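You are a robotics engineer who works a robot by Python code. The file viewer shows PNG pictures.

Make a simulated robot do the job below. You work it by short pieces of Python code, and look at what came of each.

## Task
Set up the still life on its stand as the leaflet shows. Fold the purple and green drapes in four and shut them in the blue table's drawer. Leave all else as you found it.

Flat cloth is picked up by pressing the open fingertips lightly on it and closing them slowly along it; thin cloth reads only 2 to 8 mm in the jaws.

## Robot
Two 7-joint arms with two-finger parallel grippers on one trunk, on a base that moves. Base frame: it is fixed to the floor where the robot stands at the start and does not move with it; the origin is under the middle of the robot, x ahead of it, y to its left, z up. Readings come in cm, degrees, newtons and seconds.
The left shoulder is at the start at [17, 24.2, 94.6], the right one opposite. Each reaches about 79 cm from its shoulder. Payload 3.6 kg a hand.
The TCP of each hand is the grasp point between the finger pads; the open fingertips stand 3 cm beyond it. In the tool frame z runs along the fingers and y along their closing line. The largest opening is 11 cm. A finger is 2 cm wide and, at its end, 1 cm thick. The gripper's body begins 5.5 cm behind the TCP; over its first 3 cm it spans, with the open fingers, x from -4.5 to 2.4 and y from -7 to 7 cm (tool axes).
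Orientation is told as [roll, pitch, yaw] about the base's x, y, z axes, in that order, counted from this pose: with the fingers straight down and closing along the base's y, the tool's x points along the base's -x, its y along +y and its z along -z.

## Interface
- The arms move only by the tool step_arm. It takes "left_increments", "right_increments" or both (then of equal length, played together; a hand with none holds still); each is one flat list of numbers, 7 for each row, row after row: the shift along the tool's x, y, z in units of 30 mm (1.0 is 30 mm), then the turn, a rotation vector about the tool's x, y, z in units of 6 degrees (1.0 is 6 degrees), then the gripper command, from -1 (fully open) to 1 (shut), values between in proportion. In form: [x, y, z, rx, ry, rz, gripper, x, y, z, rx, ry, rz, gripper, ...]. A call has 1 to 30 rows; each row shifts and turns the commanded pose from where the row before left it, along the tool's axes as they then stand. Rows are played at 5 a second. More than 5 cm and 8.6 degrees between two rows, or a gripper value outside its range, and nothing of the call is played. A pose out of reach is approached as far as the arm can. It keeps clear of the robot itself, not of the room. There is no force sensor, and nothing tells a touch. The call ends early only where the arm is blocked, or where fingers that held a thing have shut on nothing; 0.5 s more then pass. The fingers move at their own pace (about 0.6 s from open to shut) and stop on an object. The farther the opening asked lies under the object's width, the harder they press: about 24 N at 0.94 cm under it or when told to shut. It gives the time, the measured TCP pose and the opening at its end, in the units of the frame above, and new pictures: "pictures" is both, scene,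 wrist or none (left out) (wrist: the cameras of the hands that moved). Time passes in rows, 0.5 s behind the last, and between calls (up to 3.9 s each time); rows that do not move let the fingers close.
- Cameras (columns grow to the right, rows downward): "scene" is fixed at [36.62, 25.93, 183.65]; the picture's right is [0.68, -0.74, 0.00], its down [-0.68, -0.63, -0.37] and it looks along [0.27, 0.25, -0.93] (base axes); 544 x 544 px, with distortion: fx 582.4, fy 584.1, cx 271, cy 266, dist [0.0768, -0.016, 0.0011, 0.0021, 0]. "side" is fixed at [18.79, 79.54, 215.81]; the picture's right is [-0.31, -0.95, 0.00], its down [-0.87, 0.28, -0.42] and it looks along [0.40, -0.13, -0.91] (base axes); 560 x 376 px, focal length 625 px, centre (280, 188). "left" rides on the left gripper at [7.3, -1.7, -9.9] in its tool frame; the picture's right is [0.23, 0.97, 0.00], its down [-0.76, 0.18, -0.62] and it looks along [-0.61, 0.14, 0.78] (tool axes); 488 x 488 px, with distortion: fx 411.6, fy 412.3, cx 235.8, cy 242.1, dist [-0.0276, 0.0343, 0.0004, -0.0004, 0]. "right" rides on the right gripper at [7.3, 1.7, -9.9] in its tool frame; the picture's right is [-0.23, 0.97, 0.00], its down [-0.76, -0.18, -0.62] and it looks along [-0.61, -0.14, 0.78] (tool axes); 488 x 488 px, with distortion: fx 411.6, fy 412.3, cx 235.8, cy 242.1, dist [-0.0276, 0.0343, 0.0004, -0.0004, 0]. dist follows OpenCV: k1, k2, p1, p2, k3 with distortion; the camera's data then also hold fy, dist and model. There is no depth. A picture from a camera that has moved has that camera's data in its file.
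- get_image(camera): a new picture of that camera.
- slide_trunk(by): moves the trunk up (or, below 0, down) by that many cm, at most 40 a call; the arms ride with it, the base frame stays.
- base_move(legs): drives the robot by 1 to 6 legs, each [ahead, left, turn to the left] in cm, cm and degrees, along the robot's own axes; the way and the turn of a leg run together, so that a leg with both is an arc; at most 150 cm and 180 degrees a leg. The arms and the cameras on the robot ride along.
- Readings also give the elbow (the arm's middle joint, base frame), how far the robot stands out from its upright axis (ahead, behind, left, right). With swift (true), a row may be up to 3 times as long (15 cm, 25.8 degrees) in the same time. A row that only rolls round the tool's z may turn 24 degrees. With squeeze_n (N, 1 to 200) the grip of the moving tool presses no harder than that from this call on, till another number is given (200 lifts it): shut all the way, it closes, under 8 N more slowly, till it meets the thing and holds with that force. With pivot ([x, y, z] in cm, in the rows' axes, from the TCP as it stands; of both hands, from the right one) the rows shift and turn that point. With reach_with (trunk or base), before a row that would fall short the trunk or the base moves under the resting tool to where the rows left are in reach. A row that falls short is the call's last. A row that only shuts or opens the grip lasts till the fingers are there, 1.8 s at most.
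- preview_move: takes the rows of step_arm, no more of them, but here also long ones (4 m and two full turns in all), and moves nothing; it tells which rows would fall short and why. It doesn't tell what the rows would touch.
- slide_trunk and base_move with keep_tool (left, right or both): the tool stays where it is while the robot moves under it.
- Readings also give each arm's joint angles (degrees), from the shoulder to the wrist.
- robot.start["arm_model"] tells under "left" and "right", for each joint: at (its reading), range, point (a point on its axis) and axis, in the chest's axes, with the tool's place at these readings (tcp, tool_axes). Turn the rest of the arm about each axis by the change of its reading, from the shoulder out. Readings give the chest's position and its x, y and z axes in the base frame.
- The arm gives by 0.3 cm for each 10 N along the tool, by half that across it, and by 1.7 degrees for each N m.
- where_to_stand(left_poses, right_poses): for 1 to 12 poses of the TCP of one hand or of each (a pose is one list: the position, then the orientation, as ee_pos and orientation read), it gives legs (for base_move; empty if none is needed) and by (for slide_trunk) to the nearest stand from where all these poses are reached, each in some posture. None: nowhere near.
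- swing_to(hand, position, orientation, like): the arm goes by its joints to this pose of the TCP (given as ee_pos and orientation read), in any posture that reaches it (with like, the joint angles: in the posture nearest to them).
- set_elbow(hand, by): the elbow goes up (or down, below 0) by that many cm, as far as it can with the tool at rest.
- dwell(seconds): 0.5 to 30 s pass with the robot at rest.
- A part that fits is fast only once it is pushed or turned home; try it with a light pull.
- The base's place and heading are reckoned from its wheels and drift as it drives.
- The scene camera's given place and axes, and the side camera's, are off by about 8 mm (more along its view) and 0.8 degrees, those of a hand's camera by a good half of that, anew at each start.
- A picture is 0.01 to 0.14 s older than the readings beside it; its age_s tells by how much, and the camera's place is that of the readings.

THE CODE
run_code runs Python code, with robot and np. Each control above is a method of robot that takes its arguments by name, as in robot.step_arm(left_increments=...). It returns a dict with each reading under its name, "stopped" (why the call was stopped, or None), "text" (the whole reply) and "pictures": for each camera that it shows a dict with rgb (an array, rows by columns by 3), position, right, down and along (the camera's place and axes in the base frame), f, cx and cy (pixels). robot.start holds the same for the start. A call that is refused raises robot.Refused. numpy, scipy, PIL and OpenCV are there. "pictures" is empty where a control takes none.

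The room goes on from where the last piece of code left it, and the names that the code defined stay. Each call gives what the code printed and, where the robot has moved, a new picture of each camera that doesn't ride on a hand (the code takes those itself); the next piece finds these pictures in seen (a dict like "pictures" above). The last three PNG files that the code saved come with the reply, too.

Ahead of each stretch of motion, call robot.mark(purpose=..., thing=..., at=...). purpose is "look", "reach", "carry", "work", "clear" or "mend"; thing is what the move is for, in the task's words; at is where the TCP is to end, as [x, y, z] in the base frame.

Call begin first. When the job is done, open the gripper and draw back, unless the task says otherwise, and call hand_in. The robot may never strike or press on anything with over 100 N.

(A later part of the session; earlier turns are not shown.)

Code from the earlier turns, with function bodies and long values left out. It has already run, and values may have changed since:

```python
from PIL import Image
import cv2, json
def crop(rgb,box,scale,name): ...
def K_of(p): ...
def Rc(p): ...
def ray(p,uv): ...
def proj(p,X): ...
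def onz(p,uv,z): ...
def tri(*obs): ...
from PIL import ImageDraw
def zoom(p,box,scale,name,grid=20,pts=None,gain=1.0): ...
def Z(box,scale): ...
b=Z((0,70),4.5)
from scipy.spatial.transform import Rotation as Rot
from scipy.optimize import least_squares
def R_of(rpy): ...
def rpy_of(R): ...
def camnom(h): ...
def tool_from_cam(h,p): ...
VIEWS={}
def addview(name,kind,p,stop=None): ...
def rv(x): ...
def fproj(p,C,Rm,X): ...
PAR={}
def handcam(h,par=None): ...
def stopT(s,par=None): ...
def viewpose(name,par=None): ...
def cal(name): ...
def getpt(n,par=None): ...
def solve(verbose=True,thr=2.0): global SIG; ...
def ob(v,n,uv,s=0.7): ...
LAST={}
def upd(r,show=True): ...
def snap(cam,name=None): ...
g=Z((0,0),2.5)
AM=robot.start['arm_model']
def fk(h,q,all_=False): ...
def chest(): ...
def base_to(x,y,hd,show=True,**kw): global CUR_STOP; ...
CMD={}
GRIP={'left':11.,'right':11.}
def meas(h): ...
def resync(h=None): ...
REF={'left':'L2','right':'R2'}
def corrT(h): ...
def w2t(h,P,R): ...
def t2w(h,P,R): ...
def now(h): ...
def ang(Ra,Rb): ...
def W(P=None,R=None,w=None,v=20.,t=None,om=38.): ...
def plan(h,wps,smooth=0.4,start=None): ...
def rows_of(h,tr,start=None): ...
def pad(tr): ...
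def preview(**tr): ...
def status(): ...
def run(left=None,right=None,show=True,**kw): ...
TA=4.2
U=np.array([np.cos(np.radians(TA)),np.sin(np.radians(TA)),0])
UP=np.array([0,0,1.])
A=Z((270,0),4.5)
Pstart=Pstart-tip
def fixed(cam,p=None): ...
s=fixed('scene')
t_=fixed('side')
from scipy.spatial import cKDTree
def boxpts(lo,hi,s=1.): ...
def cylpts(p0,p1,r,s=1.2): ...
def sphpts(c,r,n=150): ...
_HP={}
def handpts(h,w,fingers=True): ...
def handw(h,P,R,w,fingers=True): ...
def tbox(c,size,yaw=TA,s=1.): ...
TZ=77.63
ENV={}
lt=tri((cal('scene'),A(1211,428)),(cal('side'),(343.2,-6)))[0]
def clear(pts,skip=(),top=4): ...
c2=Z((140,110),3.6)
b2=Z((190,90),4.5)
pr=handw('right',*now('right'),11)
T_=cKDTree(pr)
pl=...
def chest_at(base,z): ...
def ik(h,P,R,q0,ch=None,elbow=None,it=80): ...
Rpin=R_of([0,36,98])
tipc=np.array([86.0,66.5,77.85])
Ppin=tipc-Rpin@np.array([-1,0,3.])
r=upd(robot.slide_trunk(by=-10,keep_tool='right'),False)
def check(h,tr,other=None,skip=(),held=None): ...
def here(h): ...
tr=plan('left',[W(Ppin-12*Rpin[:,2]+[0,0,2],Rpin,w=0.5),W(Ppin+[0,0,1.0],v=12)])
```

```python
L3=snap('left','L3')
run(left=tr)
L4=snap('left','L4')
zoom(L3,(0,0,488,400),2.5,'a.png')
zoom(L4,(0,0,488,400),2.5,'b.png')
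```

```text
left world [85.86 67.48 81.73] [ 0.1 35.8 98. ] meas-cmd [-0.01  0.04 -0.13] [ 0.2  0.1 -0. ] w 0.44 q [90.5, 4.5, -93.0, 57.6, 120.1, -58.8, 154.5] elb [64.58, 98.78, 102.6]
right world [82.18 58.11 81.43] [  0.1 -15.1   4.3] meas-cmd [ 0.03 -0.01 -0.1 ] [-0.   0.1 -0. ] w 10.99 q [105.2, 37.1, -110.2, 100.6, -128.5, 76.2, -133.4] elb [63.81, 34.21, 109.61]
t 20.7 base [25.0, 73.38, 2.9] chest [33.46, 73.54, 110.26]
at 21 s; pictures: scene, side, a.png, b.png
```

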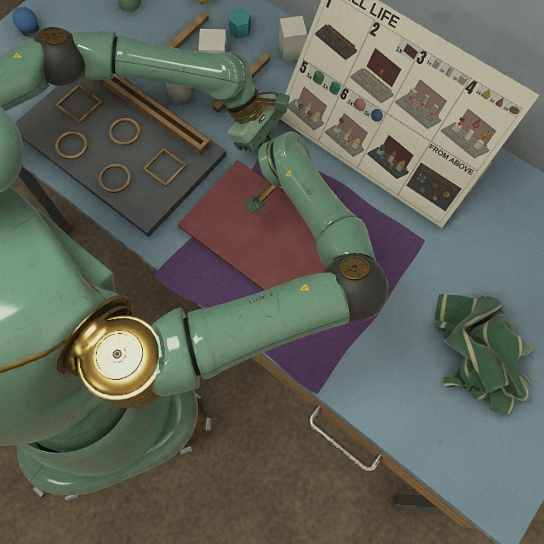

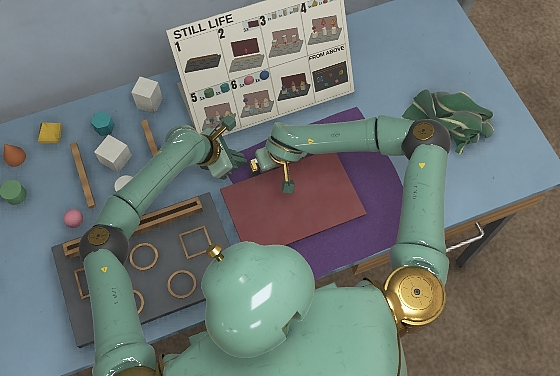

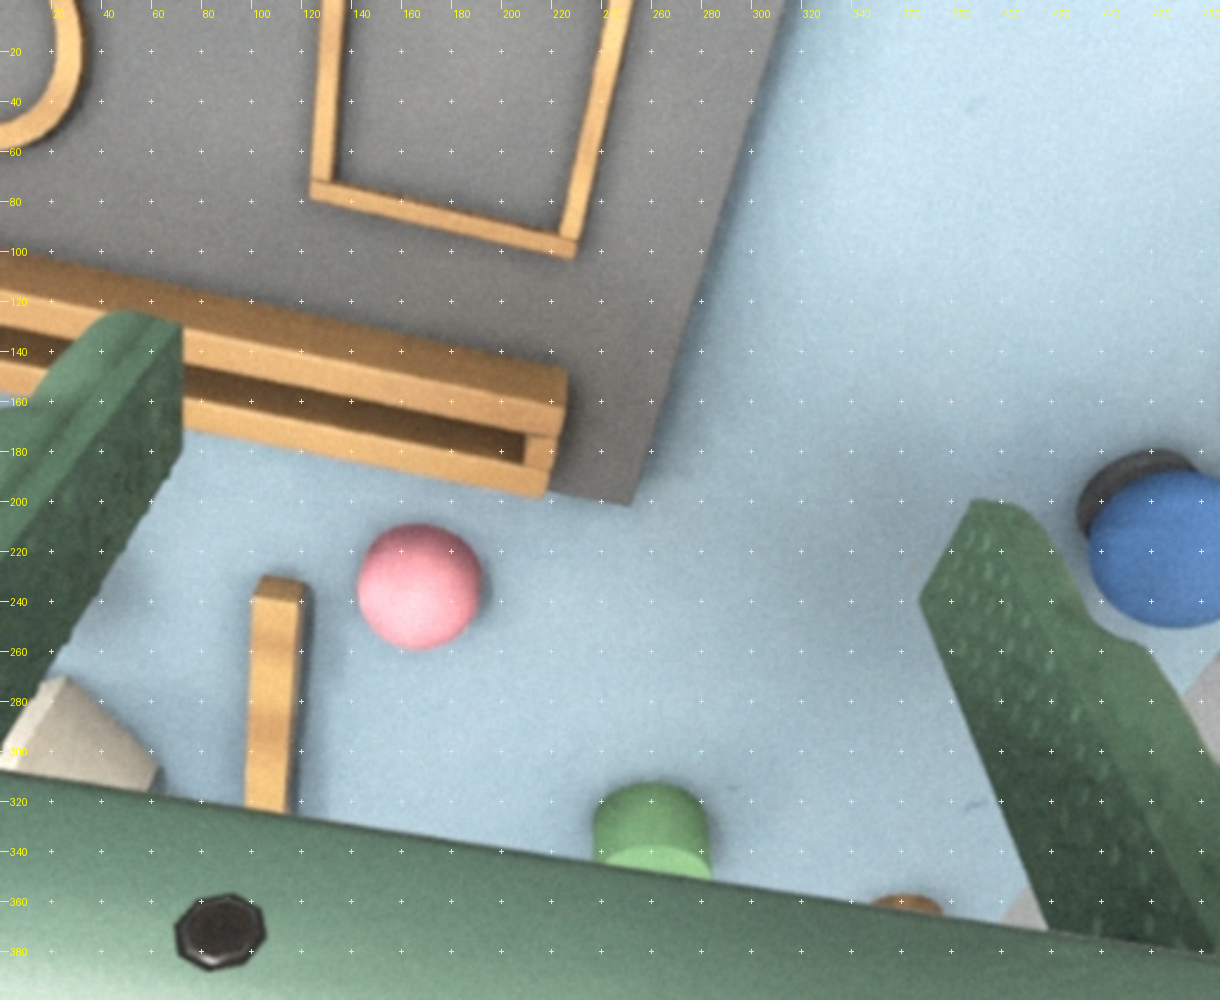

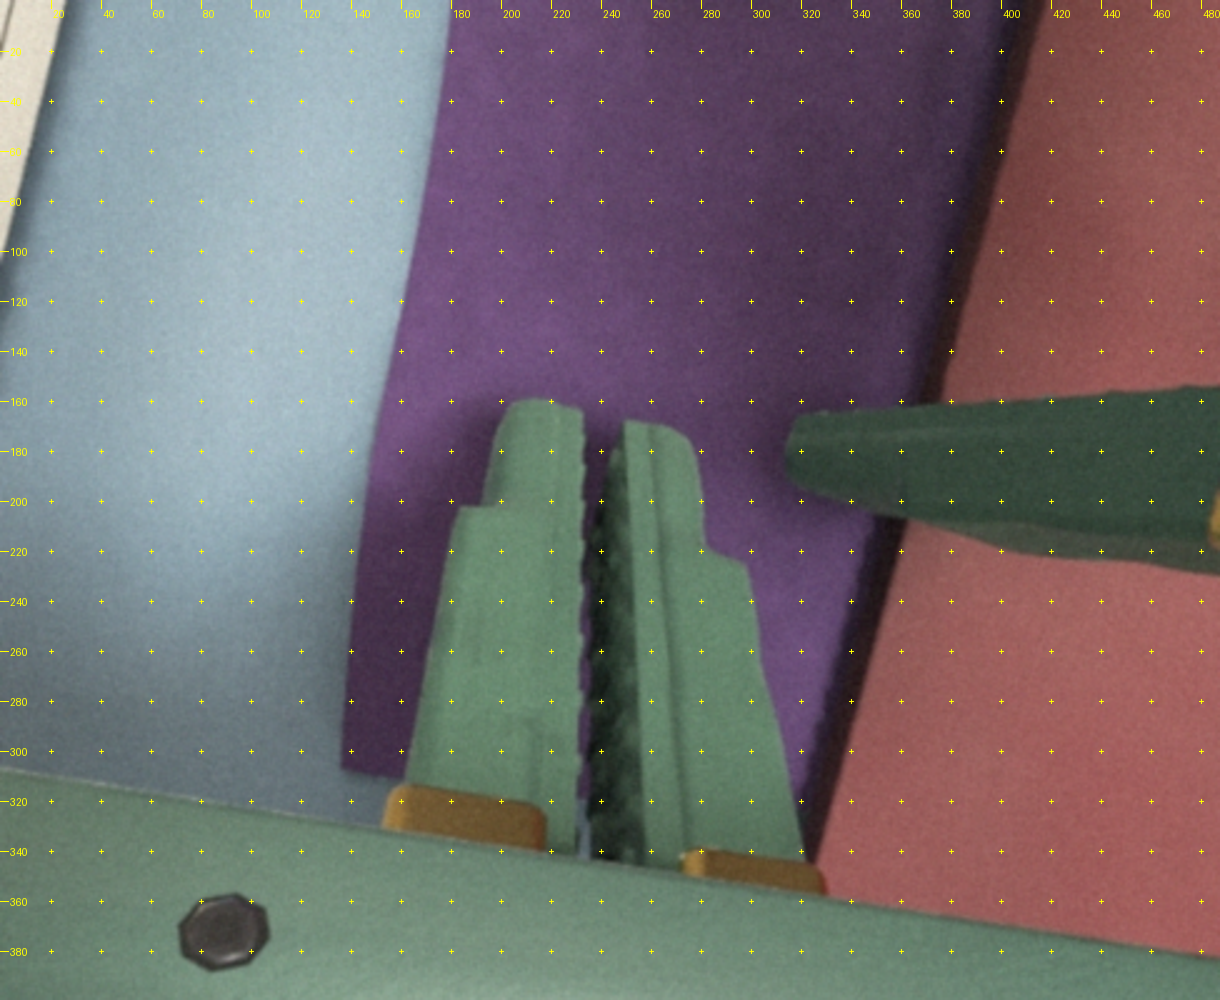

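```python
def dev(h): return meas(h)[0]-CMD[h][0]
robot.mark(purpose='work',thing='purple drape: hold it down',at=Ppin.tolist())
d0=dev('left')[2]
run(left=plan('left',[W(Ppin+[0,0,-.3],v=3)],smooth=.2),show=False); print('give',dev('left')[2]-d0,dev('left'))
if dev('left')[2]-d0<0.2:
    run(left=plan('left',[W(Ppin+[0,0,-.55],v=3)],smooth=.2),show=False); print('give',dev('left')[2]-d0,dev('left'))
status()
if dev('left')[2]-d0>0.12:
    robot.mark(purpose='work',thing='backdrop board: slide it to the table edge',at=(Pstart-20.5*U).tolist())
    run(right=plan('right',[W(Pstart-11.5*U+[0,0,.05],v=6)],smooth=.4))
R5=snap('right');L5=snap('left')
Image.fromarray(np.hstack([L5['rgb'],R5['rgb']])).save('a.png')
```

```text
give 0.7800000000000153 [-0.05  0.06  0.65]
left world [85.82 67.5  81.21] [ 0.1 36.4 98.1] meas-cmd [-0.05  0.06  0.65] [-0.4  0.   0.1] w 0.44 q [89.4, 4.3, -92.6, 56.7, 119.9, -58.2, 153.2] elb [64.5, 98.69, 102.08]
right world [82.09 58.14 81.49] [  0.1 -15.2   4.3] meas-cmd [-0.06  0.02 -0.04] [0. 0. 0.] w 10.99 q [105.1, 37.1, -110.2, 100.5, -128.5, 76.1, -133.4] elb [63.81, 34.21, 109.61]
t 21.8 base [24.99, 73.38, 2.9] chest [33.31, 73.56, 110.27]
left world [85.82 67.5  81.21] [-0.  36.5 98.1] meas-cmd [-0.05  0.06  0.65] [-0.5 -0.1  0.1] w 0.44 q [89.4, 4.4, -92.5, 56.9, 119.9, -58.1, 153.2] elb [64.5, 98.79, 102.11]
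right world [75.16 57.75 81.22] [ -0.  -15.2   4.3] meas-cmd [-0.04  0.06 -0.13] [-0.1 -0.  -0. ] w 10.99 q [106.0, 42.4, -112.7, 117.1, -136.6, 79.5, -122.3] elb [62.3, 31.7, 109.8]
t 24.3 base [25.0, 73.38, 2.9] chest [33.32, 73.56, 110.25]
at 24 s; pictures: scene, side, a.png
```

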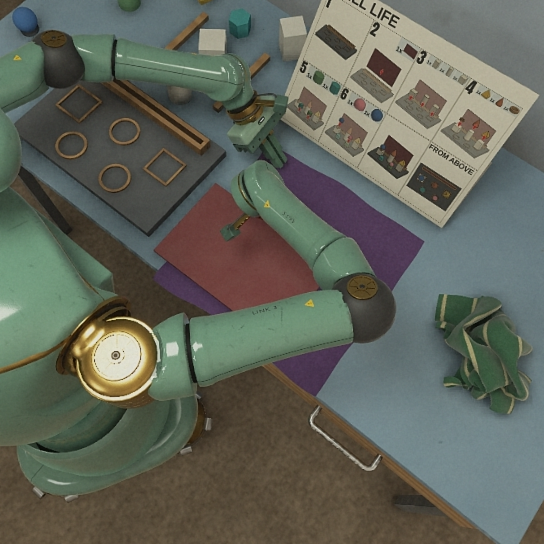

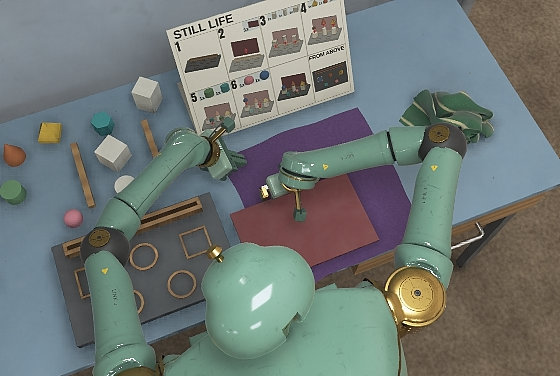

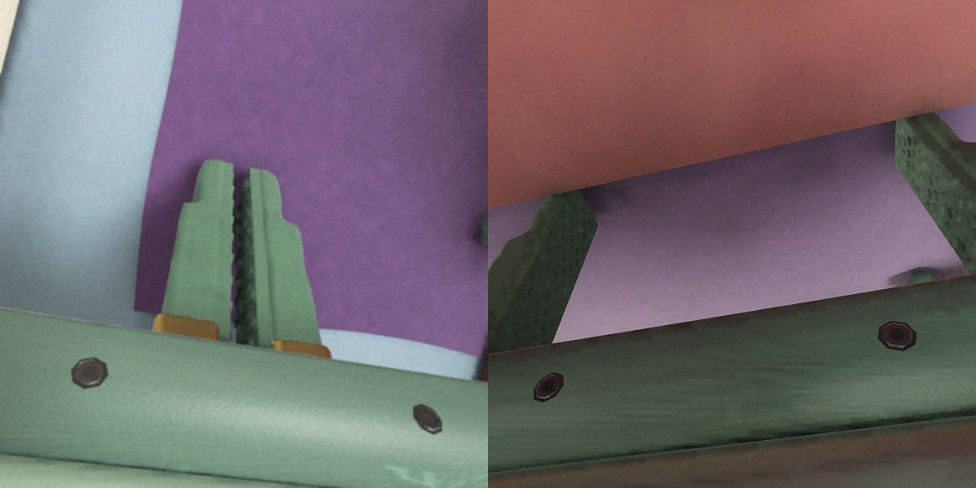

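```python
run(left=plan('left',[W(Ppin+[0,0,0.0],v=3)],smooth=.2),right=plan('right',[W(Pstart-20.1*U+[0,0,.1],v=7)],smooth=.4))
s=fixed('scene');t_=fixed('side')
zoom(s,(110,150,360,400),4,'a.png')
zoom(t_,(200,130,440,340),4,'b.png')
R5=snap('right');L5=snap('left')
Image.fromarray(np.hstack([L5['rgb'],R5['rgb']])).save('c.png')
```

```text
left world [85.84 67.48 81.22] [ 0.2 36.2 98.1] meas-cmd [-0.03  0.04  0.36] [-0.2  0.1 -0. ] w 0.44 q [89.6, 4.2, -92.6, 56.6, 120.0, -58.6, 153.4] elb [64.5, 98.71, 102.11]
right world [66.66 57.12 81.29] [ -0.  -15.2   4.4] meas-cmd [ 0.03  0.06 -0.11] [-0.1 -0.   0.1] w 10.99 q [106.2, 46.6, -116.3, 135.4, -147.4, 86.1, -110.4] elb [60.91, 29.81, 109.58]
t 26.6 base [25.0, 73.38, 2.9] chest [33.36, 73.56, 110.25]
at 27 s; pictures: scene, side, a.png, b.png, c.png
```

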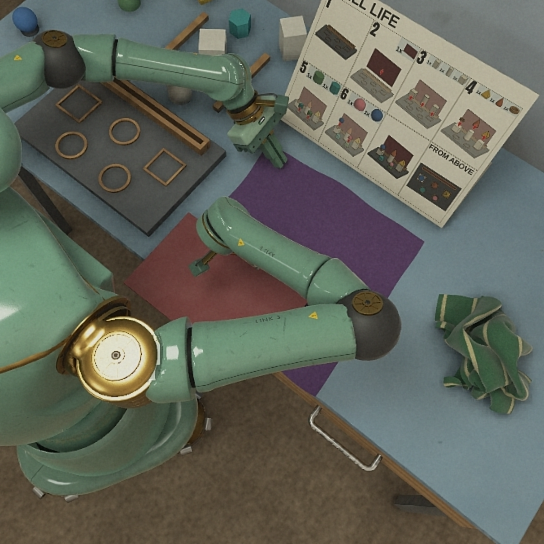

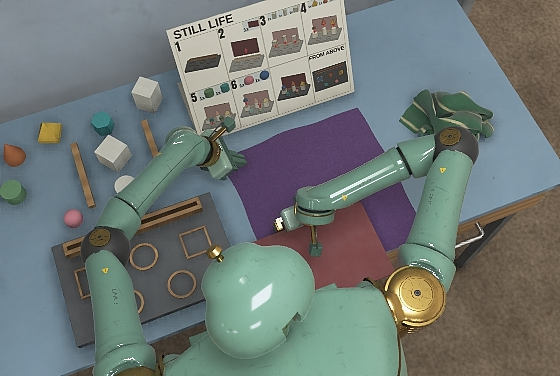

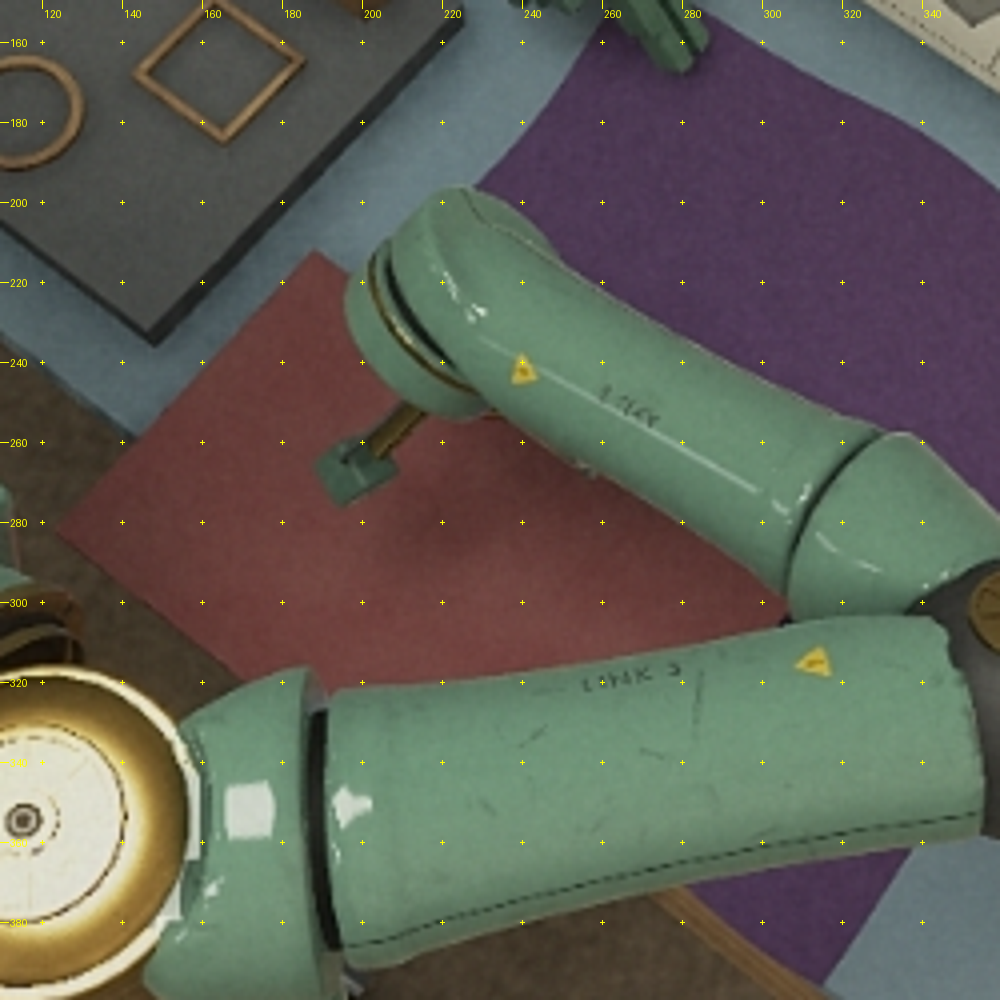

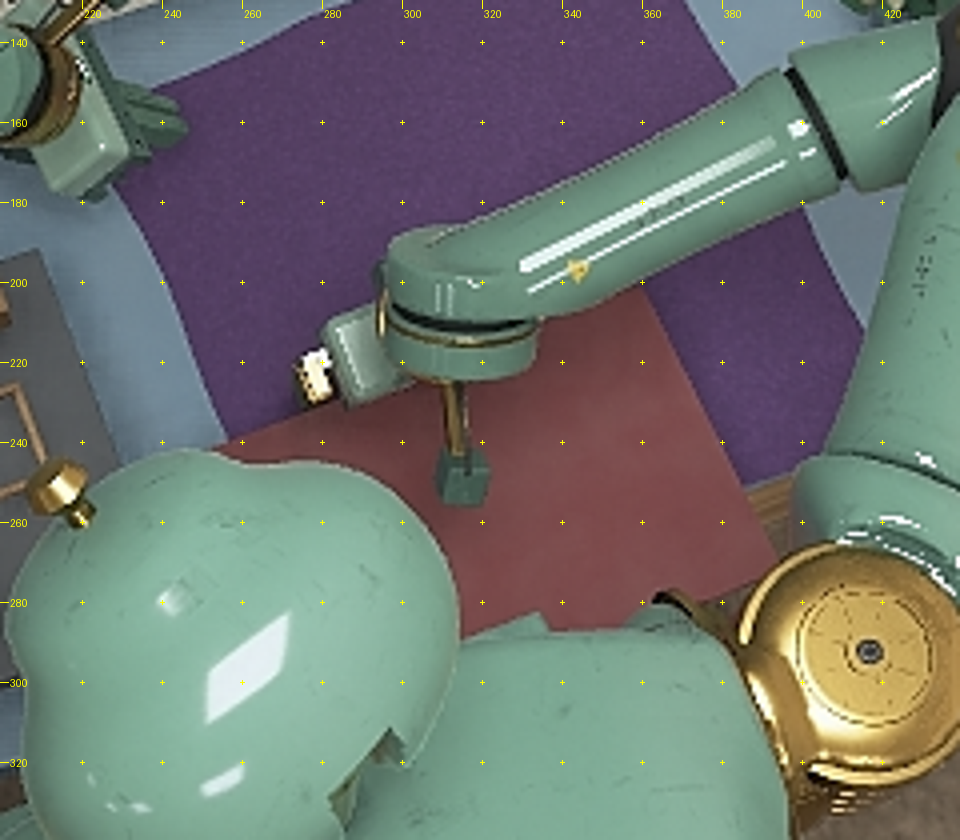

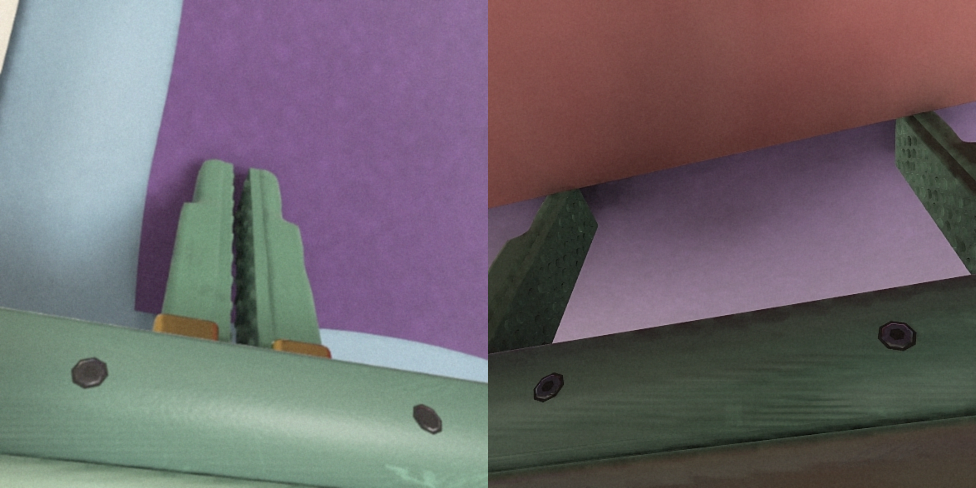

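```python
a3=Z((110,150),4)
print('board',onz(s,a3(315,249),78.54),onz(s,a3(57,531),78.54))
ob('L3','stand_BL',g(632,506));ob('L3','sqL_1',g(567,248));ob('L3','sqL_2',g(321,189));ob('L3','rail_BL',g(546,498));ob('L3','rail_FL',g(566,409))
solve(False)
from scipy.spatial import ConvexHull
from scipy.ndimage import map_coordinates,gaussian_filter
def PJ(p,X): return fproj(p,p['position'],Rc(p),X)
def find_edges(p,uv,nrm,rng,pol=None):
    img=p.get('_f')
    if img is None or p.get('_id')!=id(p['rgb']):
        img=gaussian_filter(p['rgb'].astype(float),(.7,.7,0)); p['_f']=img;p['_id']=id(p['rgb'])
    ts=np.arange(-rng,rng+.01,.25); Q=uv[:,None,:]+ts[None,:,None]*nrm[:,None,:]
    prof=np.stack([map_coordinates(img[...,k],[Q[...,1],Q[...,0]],order=1,mode='nearest') for k in range(3)],-1)
    gr=np.gradient(prof,axis=1)*4
    G=np.linalg.norm(gr,axis=2) if pol is None else np.maximum(0,gr@np.array(pol))
    G=gaussian_filter(G,(0,2)); k=(G*np.exp(-.5*(ts/(rng*.9))**2)).argmax(1); st_=G[np.arange(len(k)),k]
    H,Wd=img.shape[:2]; ok=(st_>4)&(k>0)&(k<len(ts)-1)&(uv[:,0]>2)&(uv[:,0]<Wd-3)&(uv[:,1]>2)&(uv[:,1]<H-3)
    if p.get('mask') is not None:
        ii=np.clip(np.round(uv).astype(int),0,[Wd-1,H-1]); ok&=~p['mask'][ii[:,1],ii[:,0]]
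    return uv+ts[k][:,None]*nrm,ok
def handmask(h,w):
    c,Rn=handcam(h); m=np.zeros((488,488),np.uint8)
    for sg in(1,-1):
        for lo,hi in(([-1.05,w/2-.05,1.2],[1.05,w/2+1.05,3.05]),([-1.05,w/2-.05,-5.5],[1.05,w/2+1.5,1.4])):
            uv=fproj({**im_left,'dist':np.zeros(5)},c,Rn,boxpts(lo,hi,9)*[1,sg,1]); cv2.fillConvexPoly(m,cv2.convexHull(np.round(uv).astype(np.int32)),1)
    y0,y1=(307,383) if h=='left' else (353,273)
    cv2.fillConvexPoly(m,np.array([[0,y0],[487,y1],[487,487],[0,487]],np.int32),1)
    return cv2.dilate(m,np.ones((9,9),np.uint8))>0
def hv(name,w=None):
    q=cal(name); k=VIEWS[name]['kind']
    if k in('left','right'): q['mask']=handmask(k,VIEWS[name].get('w',11) if w is None else w)
    return q
def fit_convex(model,x0,views,prior=None,rngs=(5,4,3,2,2),show=None):
    x=np.array(x0,float); xp=x.copy()
    for rng in rngs:
        D=[]
        for p in views:
            uv=PJ(p,model(x)); hvx=ConvexHull(uv).vertices; I=[];Jx=[];Tt=[];N=[]
            for i,j in zip(hvx,np.roll(hvx,-1)):
                e_=uv[j]-uv[i];L=np.linalg.norm(e_); n=max(1,int(L/1.5))
                for t in(np.arange(n)+.5)/n: I.append(i);Jx.append(j);Tt.append(t);N.append([e_[1]/L,-e_[0]/L])
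            I=np.array(I);Jx=np.array(Jx);Tt=np.array(Tt)[:,None];N=np.array(N)
            q,ok=find_edges(p,uv[I]*(1-Tt)+uv[Jx]*Tt,N,rng*(p.get('rs',1))); D.append((p,I[ok],Jx[ok],Tt[ok],N[ok],q[ok]))
        def f(x):
            X=model(x);r=[]
            for p,I,Jx,Tt,N,q in D:
                uv=PJ(p,X); r.append(((uv[I]*(1-Tt)+uv[Jx]*Tt-q)*N).sum(1)*.5)
            if prior is not None: r.append((x-xp)/np.array(prior))
            return np.concatenate(r)
        res=least_squares(f,x,loss='cauchy',f_scale=.5); x=res.x
    tiles=[]
    for p,I,Jx,Tt,N,q in D:
        uv=PJ(p,model(x)); cc=(uv.max(0)+uv.min(0))/2; hw=int(max(np.ptp(uv,axis=0))/2*1.35+4); box=(int(cc[0])-hw,int(cc[1])-hw,int(cc[0])+hw,int(cc[1])+hw)
        sc_=240/(2*hw); im=zoom(p,box,sc_,None,grid=0).resize((240,240)); dr=ImageDraw.Draw(im); hh=uv[ConvexHull(uv).vertices]
        dr.line([tuple((v+.5-box[:2])*sc_) for v in np.vstack([hh,hh[:1]])],fill=(255,0,0)); tiles.append(np.array(im))
    return x,tiles
TH=np.linspace(0,2*np.pi,48,endpoint=False); CIRC=np.c_[np.cos(TH),np.sin(TH),0*TH]
def ngon(n,r,yaw): t=np.radians(yaw)+np.pi/n+2*np.pi*np.arange(n)/n; return np.c_[np.cos(t),np.sin(t),0*t]*r/np.cos(np.pi/n)
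def m_cyl(x,z=None): z=TZ if z is None else z; return np.vstack([CIRC*x[2]+[x[0],x[1],z],CIRC*x[2]+[x[0],x[1],z+x[3]]])
def m_prism(n): return lambda x,z=None:np.vstack([ngon(n,x[2],x[4])+[x[0],x[1],(TZ if z is None else z)+k] for k in(0,x[3])])
def m_cone(x,z=None): z=TZ if z is None else z; return np.vstack([m_cyl([x[0],x[1],x[2],x[4]],z),[[x[0],x[1],z+x[3]]]])
def m_pyr(x,z=None): z=TZ if z is None else z; return np.vstack([m_prism(4)([x[0],x[1],x[2],x[5],x[4]],z),[[x[0],x[1],z+x[3]]]])
SPH=sphpts([0,0,0],1,3000)
def m_dome(x,z=None): z=TZ if z is None else z; return np.vstack([CIRC*x[2]+[x[0],x[1],z],CIRC*x[2]+[x[0],x[1],z+x[3]],SPH[SPH[:,2]>0]*x[2]+[x[0],x[1],z+x[3]]])
def m_ball(x): return SPH*x[3]+x[:3]
def sheet(tl,name,per=6):
    tl=tl+[np.zeros((240,240,3),np.uint8)]*(-len(tl)%per); Image.fromarray(np.vstack([np.hstack(tl[i:i+per]) for i in range(0,len(tl),per)])).save(name)
TZ=float(PAR['lv_table'][0]); print(TZ)
vs,vd,v2,v3=hv('scene'),hv('side'),hv('L2'),hv('L3')
for n,p,uv,z in(('cube',vd,b(500,354),82.8),('box',vd,b(651,74),84.6),('pyr',vd,b(224,283),78.5),('cone',vd,b(68,387),78.3),('green',vd,b(47,540),81.5),('ring',v2,g(860,784),78.8),('ball',v2,g(1062,402),81.5)):
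    print(n,onz(p,uv,z))
print('ball',tri((v2,g(1062,402)),(vs,(24,18.7))))
print('cube',[onz(vd,b(*u),82.8) for u in((489,291),(573,338),(511,417),(425,370))]);print('box',[onz(vd,b(*u),84.6) for u in((629,30),(712,49),(674,120),(591,99))])
```

```text
board [65.35 71.86 78.54] [46.53 70.26 78.54]
77.63579813404053
cube [96.85 95.22 82.8 ]
box [110.4   83.65  84.6 ]
pyr [108.32 109.39  78.5 ]
cone [104.54 118.56  78.3 ]
green [ 93.9  119.93  81.5 ]
ring [ 97.86 133.93  78.8 ]
ball [ 73.32 129.8   81.5 ]
ball (array([ 73.45, 130.04,  81.12]), [0.07864844567899597, 0.03136812078952817])
cube [array([100.78,  95.02,  82.8 ]), array([96.63, 91.33, 82.8 ]), array([92.99, 95.42, 82.8 ]), array([97.09, 99.19, 82.8 ])]
box [array([113.58,  84.17,  84.6 ]), array([111.  ,  80.09,  84.6 ]), array([107.13,  83.11,  84.6 ]), array([109.8 ,  87.13,  84.6 ])]
at 27 s; pictures: none, as the robot has not moved
```

```python
SOL={};tl=[]
def fo(n,m,x0,views,pr,**kw):
    global tl
    x,t=fit_convex(m,x0,views,pr,**kw); SOL[n]=(m,x); tl+=t; print(n,x)
fo('wcyl',m_cyl,[84.4,93.5,2.3,9],[vs,vd],[1,1,.3,1],rngs=(3,2,2,1.5))
fo('cube',m_prism(4),[96.85,95.2,2.7,5.4,42],[vs,vd],[1,1,.3,.5,5],rngs=(3,2,2,1.5))
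fo('box',m_prism(4),[110.4,83.65,2.4,7,55],[vs,vd],[1,1,.3,.5,5],rngs=(2,2,1.5,1.5))
fo('hex',m_prism(6),[106,96.1,2.1,4,15],[vs,vd],[1,1,.3,.5,30],rngs=(3,2,2,1.5))
fo('pyr',m_pyr,[108.3,109.4,2.3,5.5,72,1],[vd,v2],[1,1,.3,1,10,.2],rngs=(3,2,2,1.5))
fo('cone',m_cone,[104.5,118.5,2.3,7,1],[vd,v2],[1,1,.3,1,.2])
fo('green',m_cyl,[93.9,119.9,2.3,4],[vd,v2,v3],[1,1,.3,1])
fo('ring',m_cyl,[97.9,133.9,2.1,1.2],[v2],[1,1,.3,.5])
fo('dome',m_dome,[83.7,107.8,2.1,1],[vd,vs,v2,v3],[1,1,.3,.5])
fo('ball',m_ball,[73.45,130,81.1,2.4],[vs,v2,v3],[1,1,1,.3])
sheet(tl,'a.png')
```

```text
wcyl [84.39 93.57  2.42  9.07]
cube [96.6  95.3   2.7   5.68 41.64]
box [109.9   83.68   2.46   7.42  52.94]
hex [106.09  96.14   2.16   4.06   1.88]
pyr [108.42 109.37   2.44   5.69  73.32   1.02]
cone [104.53 118.64   2.53   7.24   1.04]
green [ 94.3  119.96   2.5    3.41]
ring [ 97.9  133.95   2.16   0.41]
dome [ 83.78 107.77   2.03   1.21]
ball [ 73.63 130.3   80.73   2.49]
at 27 s; pictures: a.png
```

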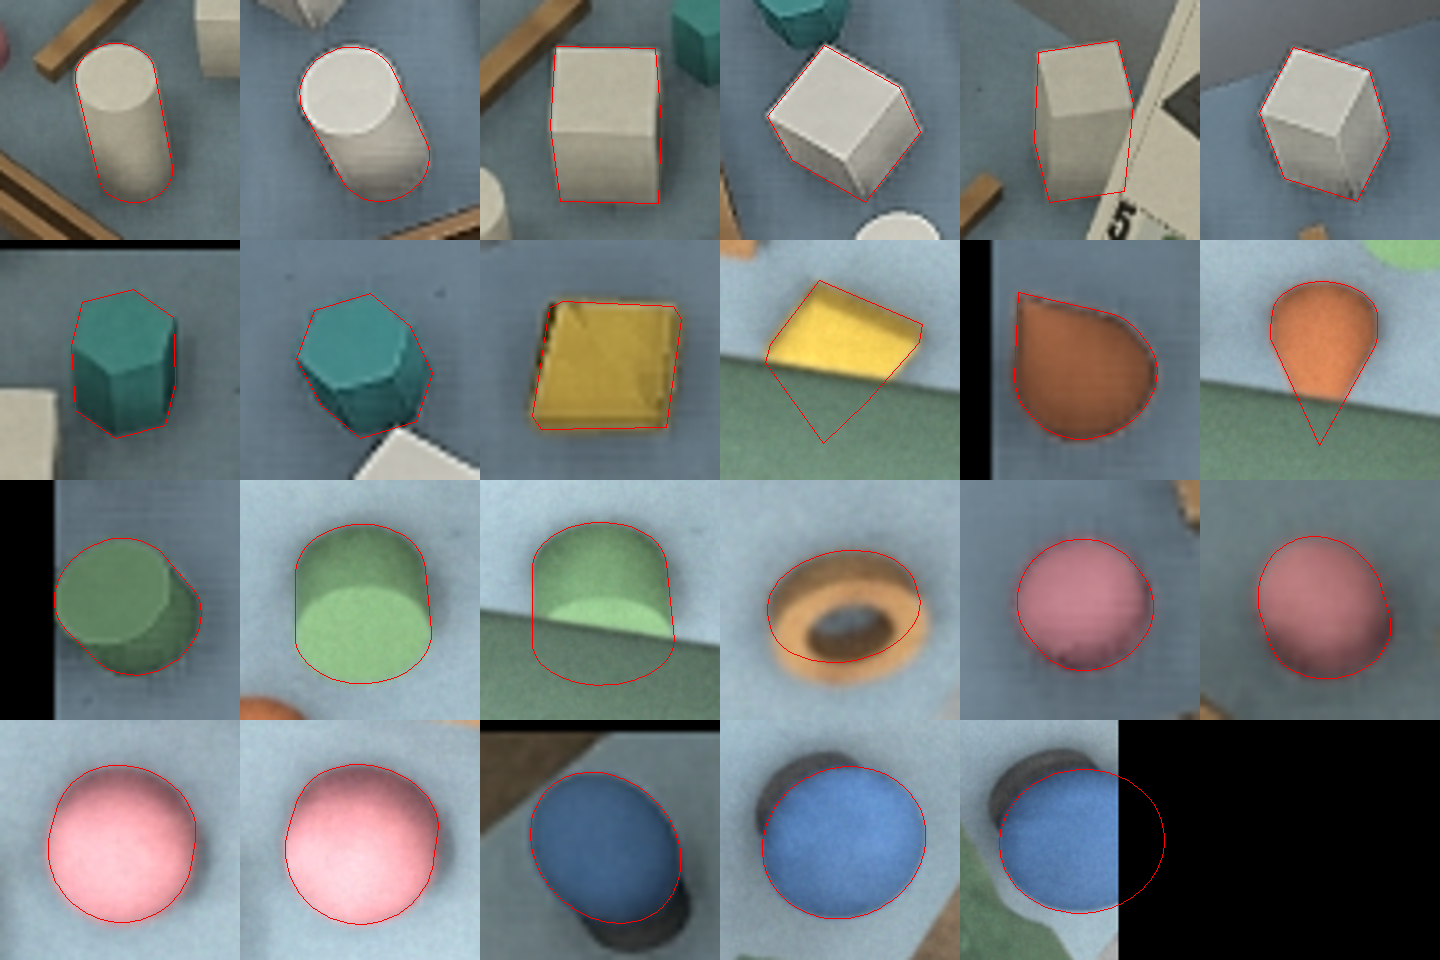

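```python
SOL['ring']=(m_cyl,np.array([97.9,133.95,2.16,1.25]))
def envsol(n):
    m,x=SOL[n]; X=m(x); X=X[ConvexHull(X).vertices]
    if len(X)>200: X=X[::max(1,len(X)//200)]
    hull=ConvexHull(X); out=[X]
    if n not in('ball','dome'):
        for sx in hull.simplices:
            out+= [X[sx[i]]+np.linspace(0,1,8)[:,None]*(X[sx[(i+1)%3]]-X[sx[i]]) for i in range(3)]
    ENV[n]=np.vstack(out)
for n in SOL: envsol(n)
for k in('st1','st2'):
    p0,p1=getpt(k+'_near'),getpt(k+'_far'); ENV[k]=tbox(np.r_[(p0+p1)[:2]/2,TZ],[18.5,1.5,1.0],3.5)
lb,lr=getpt('leaf_BL'),getpt('leaf_BR'); ENV['leaflet']=np.array([lb+(lr-lb)*i+(lt-lr)*j for i in np.linspace(0,1,42) for j in np.linspace(0,1,30)])
def Rt(yaw,tilt=0,az=None):
    # fingers down with this yaw, then leaning so that they point toward azimuth az
    az=yaw if az is None else az; ax=np.array([np.sin(np.radians(az)),-np.cos(np.radians(az)),0]); return rv(ax*tilt)@R_of([0,0,yaw])
x=SOL['wcyl'][1]; Pc=np.array([x[0],x[1],TZ+x[3]-1.3]); Rcyl=Rt(TA)
Pl=t2w('left',*meas('left'))[0]; Pr=now('right')[0]
robot.mark(purpose='reach',thing='white cylinder',at=Pc.tolist())
trl=plan('left',[W(Pl+[0,1.5,4],v=10),W([85,82,94],Rt(55,-18),w=6),W(Pc+[0,0,7],Rcyl,w=8)])
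trr=plan('right',[W(Pr+[.6,0,4],v=8),W([63,54,94],Rt(TA-90,30,TA),w=5)])
check('left',trl,trr);check('right',trr); preview(left=trl,right=trr)
```

```text
left 18 rows; least clearance: [(0.7, 'table', 0), (2.8, 'wcyl', 15), (4.0, 'stand', 0), (4.6, 'leaflet', 0), (4.7, 'rail', 0), (10.0, 'cube', 17)]
right 17 rows; least clearance: [(1.0, 'table', 0), (10.7, 'stand', 0), (16.5, 'rail', 2), (26.7, 'leaflet', 5)]
18 rows: right hand would fall short: row 8, 9, 10, 11, 12, 13, 14, 15, 16 (row 8: joint 4 at its end (1 is at the shoulder); short by 0.3 cm and 2.0 degrees; the last pose is in reach with the trunk moved by 15.0 cm; with reach_with the robot looks for a place from which the rows are in reach)
at 27 s; pictures: scene, side
```

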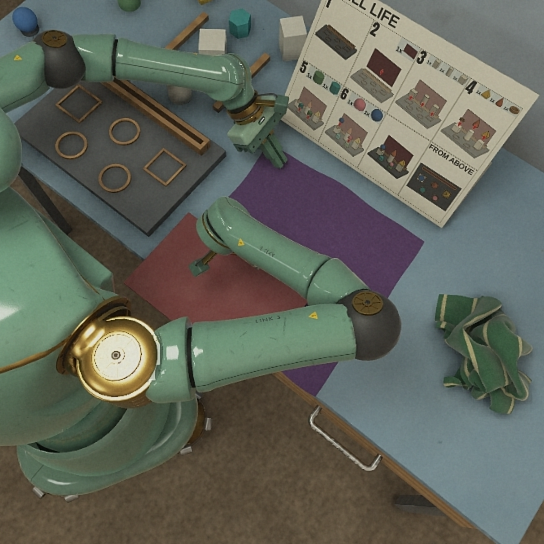

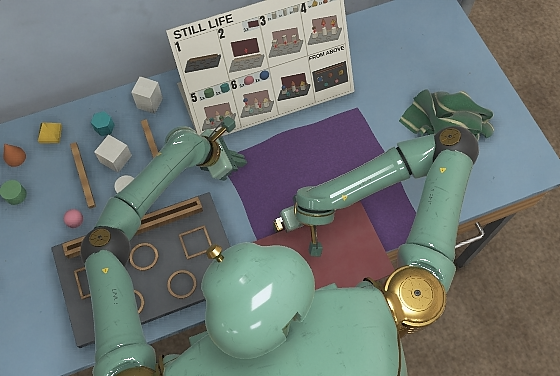

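```python
trr=plan('right',[W(Pr+[.8,0,4],v=8),W([68,56,88],Rt(TA-90,15,TA),w=5)])
r=preview(left=trl,right=trr)
if 'every row' in r['text']:
    run(left=trl,right=trr)
    L6=snap('left','L6'); VIEWS['L6']['w']=8
    zoom(L6,(0,0,488,400),2.5,'a.png',pts=PJ(cal('L6'),np.vstack([m_cyl(SOL['wcyl'][1])[::3],SOL['cube'][0](SOL['cube'][1]),[getpt(n) for n in('st1_near','st2_near','st1_far','st2_far')]])))
```

```text
18 rows: every row is in reach
left world [84.41 93.61 92.34] [-0.1  0.2  4.4] meas-cmd [ 0.02  0.04 -0.07] [-0.1  0.2  0.2] w 8.07 q [101.1, 29.0, -83.6, 76.6, 125.9, -116.3, 87.4] elb [62.18, 111.71, 109.01]
right world [68.05 56.05 87.88] [ 14.9  -0.2 -85.6] meas-cmd [ 0.05  0.05 -0.12] [-0.2  0.1  0.2] w 5.14 q [99.4, 52.8, -93.4, 136.4, -143.6, 103.5, -39.0] elb [58.69, 27.49, 108.22]
t 31.2 base [25.0, 73.38, 2.9] chest [33.42, 73.55, 110.35]
at 31 s; pictures: scene, side, a.png
```

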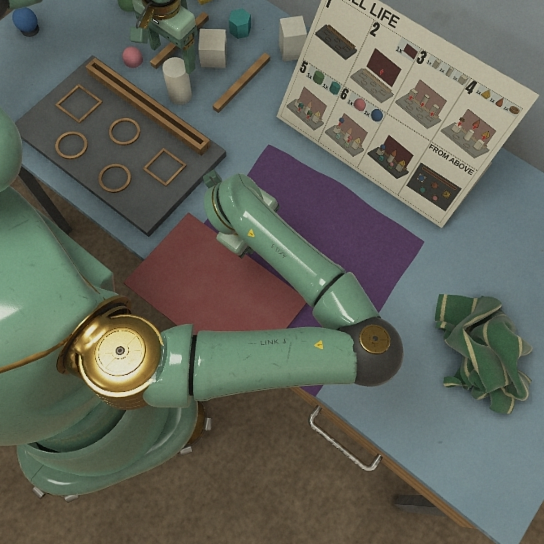

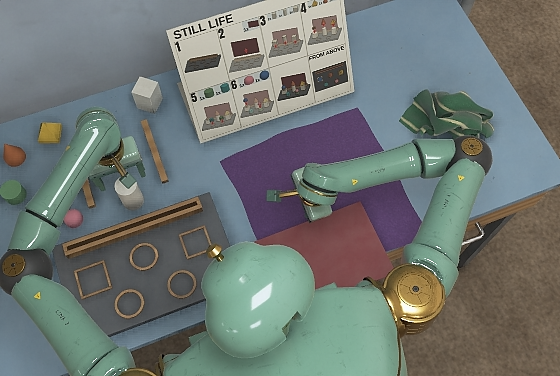

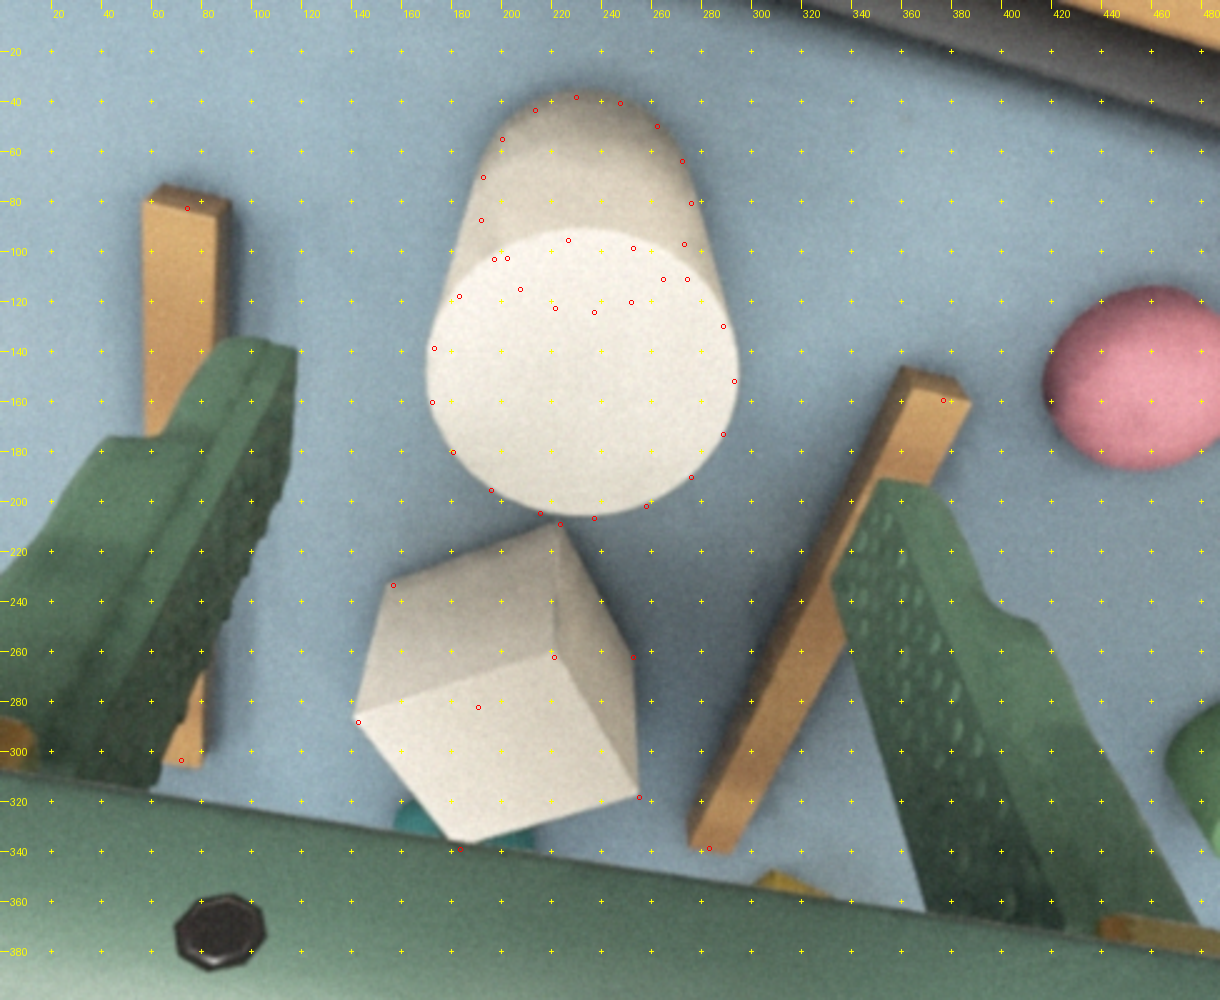

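```python
v6=hv('L6'); tl=[]
xc,t=fit_convex(lambda x:m_cyl(x[:4],x[4]),[84.39,93.57,2.45,9.05,TZ],[v6],[1,1,.05,.1,.3]); print(xc); tl+=t
xq,t=fit_convex(lambda x:m_prism(4)(x[:5],x[5]),[96.6,95.3,2.75,5.5,41.6,TZ],[v6],[1,1,.1,.2,3,.3]); print(xq); tl+=t
REF['left']='L6'
Pc=np.array([xc[0],xc[1],xc[4]+xc[3]-1.3])
run(left=plan('left',[W(Pc,Rcyl,v=10),W(t=.1),W(w=3.5,t=.6),W(t=.3)],smooth=.2))
L7=snap('left','L7'); VIEWS['L7']['w']=LAST['left_width']
zoom(L7,(0,0,488,400),2,'a.png')
```

```text
[84.68 93.64  2.62  8.19 77.65]
[96.61 95.21  2.77  5.53 41.33 77.67]
left world [84.67 93.67 84.54] [0.1 0.2 4.3] meas-cmd [-0.01  0.03 -0.  ] [0.1 0.2 0.1] w 4.96 q [92.2, 27.9, -83.2, 74.3, 114.7, -107.8, 81.4] elb [61.92, 111.2, 104.6]
right world [68.04 56.05 87.88] [ 14.9  -0.2 -85.6] meas-cmd [ 0.04  0.05 -0.12] [-0.2  0.1  0.2] w 5.14 q [99.4, 52.8, -93.4, 136.4, -143.6, 103.5, -39.0] elb [58.69, 27.49, 108.22]
t 34.0 base [25.0, 73.38, 2.9] chest [33.39, 73.55, 110.35]
at 34 s; pictures: scene, side, a.png
```

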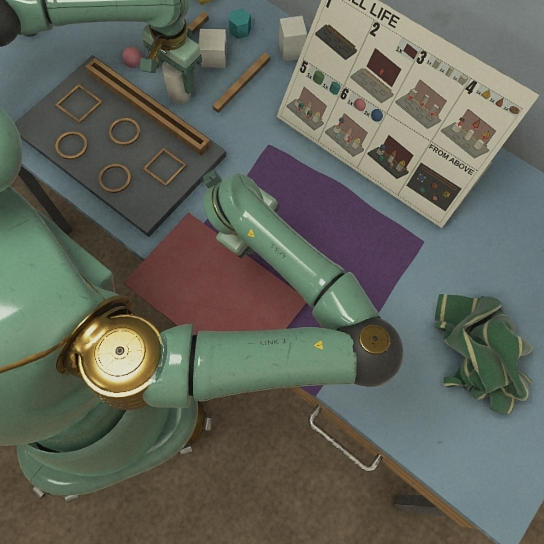

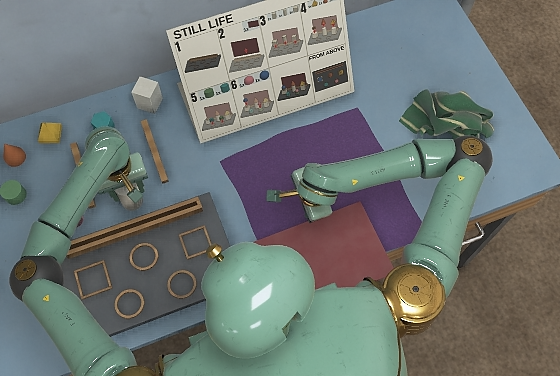

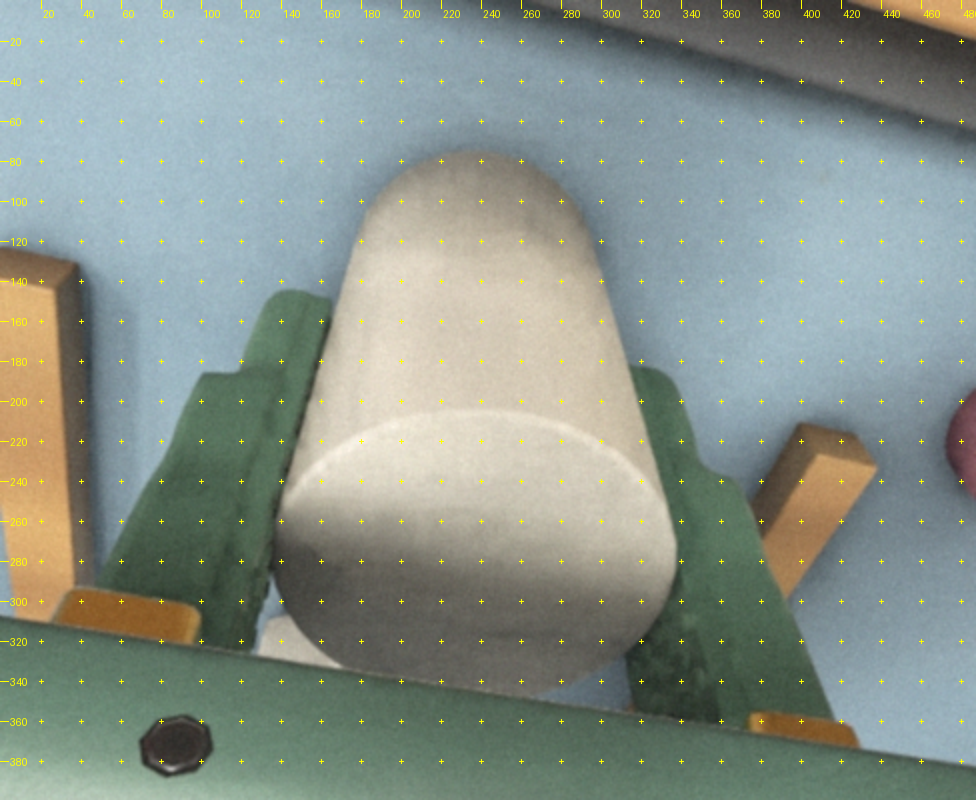

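```python
HELD={'left':dict(name='wcyl',dz=now('left')[0][2]-TZ)}
robot.mark(purpose='carry',thing='white cylinder',at=[60,105,96])
trl=plan('left',[W(Pc+[0,0,9],v=14),W([61,106,96],Rt(TA))])
check('left',trl,here('right'),skip=('wcyl',)); ENV.pop('wcyl')
def preview_at(h,wps,base,smooth=.4):
    # preview a path as it would be with the base at another place (hand riding along)
    b0=LAST['robot x, y, heading']; Rd=rv([0,0,base[2]-b0[2]]); f=lambda P,R:(np.r_[base[:2],0]+Rd@(P-np.r_[b0[:2],0]),Rd@R)
    st=f(*CMD[h]); tr=plan(h,wps,smooth,start=(st[0],st[1],GRIP[h])); k=int(np.ceil(len(tr)/30)); trs=tr[::-1][::k][::-1]
    r=robot.preview_move(**{h+'_increments':rows_of(h,trs,st)}); print(base,len(tr),r['text']); return tr
BA_=4.6; Ub=rv([0,0,BA_])[:,0];Vb=rv([0,0,BA_])[:,1]; Rg=np.c_[Vb,UP,Ub]
Pg=np.array([47.65,55.35,78.25])+1.2*Ub
wps=[W(Pg-8*Ub+[0,0,7],Rt(TA-90,60,TA)),W(Pg-7*Ub,Rg),W(Pg),W(Pg+[0,0,4]),W(Pg+[-2,3,16],Rt(TA-90,55,TA)),W([47,72,105],Rt(TA-90))]
for bs in([8,78,4.2],[4,76,4.2],[10,84,4.2]): preview_at('right',wps,bs)
```

```text
left 12 rows; least clearance: [(4.7, 'table', 0), (5.3, 'stand', 0), (5.8, 'rail', 0), (6.3, 'st2', 0), (7.3, 'cube', 1), (13.4, 'dome', 5)]
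[8, 78, 4.2] 27 right hand would fall short: row 2, 3, 4, 5, 6, 7, 8, 9, 10, 11, 22, 23, 24, 25, 26, 27 (row 2: joint 4 at its end (1 is at the shoulder); short by 0.3 cm and 1.0 degrees; another posture of the arm reaches the last pose; with reach_with the robot looks for a place from which the rows are in reach)
[4, 76, 4.2] 27 right hand would fall short: row 3, 4, 5, 6, 7, 8, 9, 10, 11, 22, 23, 24, 25, 26, 27 (row 3: joint 4 at its end (1 is at the shoulder); short by 1.3 cm and 7.0 degrees; another posture of the arm reaches the last pose; with reach_with the robot looks for a place from which the rows are in reach)
[10, 84, 4.2] 27 right hand would fall short: row 2, 3, 4, 5, 6, 7, 8, 9, 10, 11, 22, 23, 24, 25, 26, 27 (row 2: joint 4 at its end (1 is at the shoulder); short by 0.7 cm and 2.0 degrees; another posture of the arm reaches the last pose; with reach_with the robot looks for a place from which the rows are in reach)
at 34 s; pictures: scene, side
```

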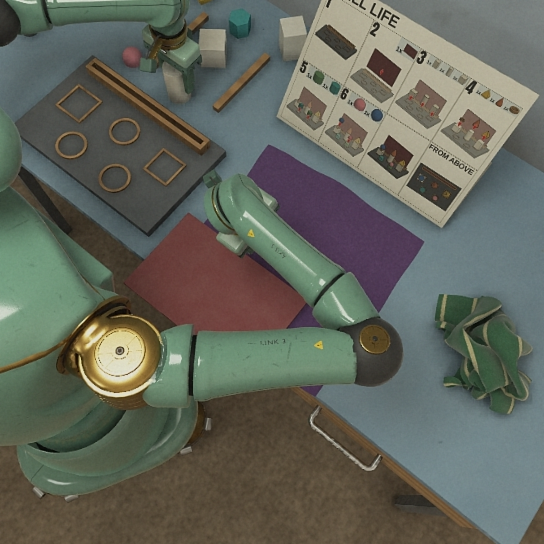

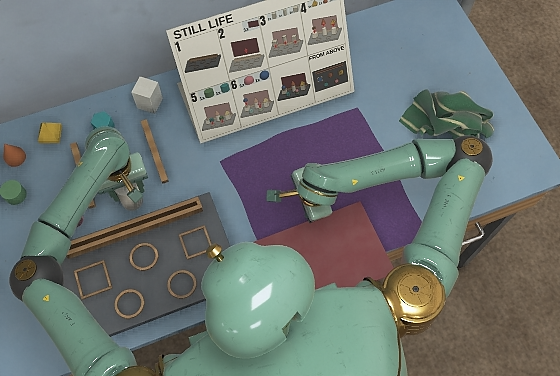

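```python
wps=[W(Pg-9*Ub+[0,0,1.5],Rt(TA-90,60,TA)),W(Pg-7*Ub,Rg),W(Pg),W(Pg+[0,0,4]),W(Pg+[-6,4,17],Rt(TA-90,55,TA)),W([35,68,105],Rt(TA-90))]
for bs in([-5,76,4.2],[-8,74,4.2]): preview_at('right',wps,bs)
```

```text
[-5, 76, 4.2] 27 right hand would fall short: row 4, 5, 6, 7, 8, 9, 10, 11, 12, 23, 24, 25, 26, 27 (row 4: joint 4, 5 at its end (1 is at the shoulder); short by 1.3 cm and 6.0 degrees; another posture of the arm reaches the last pose; with reach_with the robot looks for a place from which the rows are in reach)
[-8, 74, 4.2] 27 right hand would fall short: row 4, 5, 6, 7, 8, 9, 10, 11, 12, 23, 24, 25, 26, 27 (row 4: joint 5 at its end (1 is at the shoulder); short by 1.2 cm and 6.0 degrees; another posture of the arm reaches the last pose; with reach_with the robot looks for a place from which the rows are in reach)
at 34 s; pictures: scene, side
```

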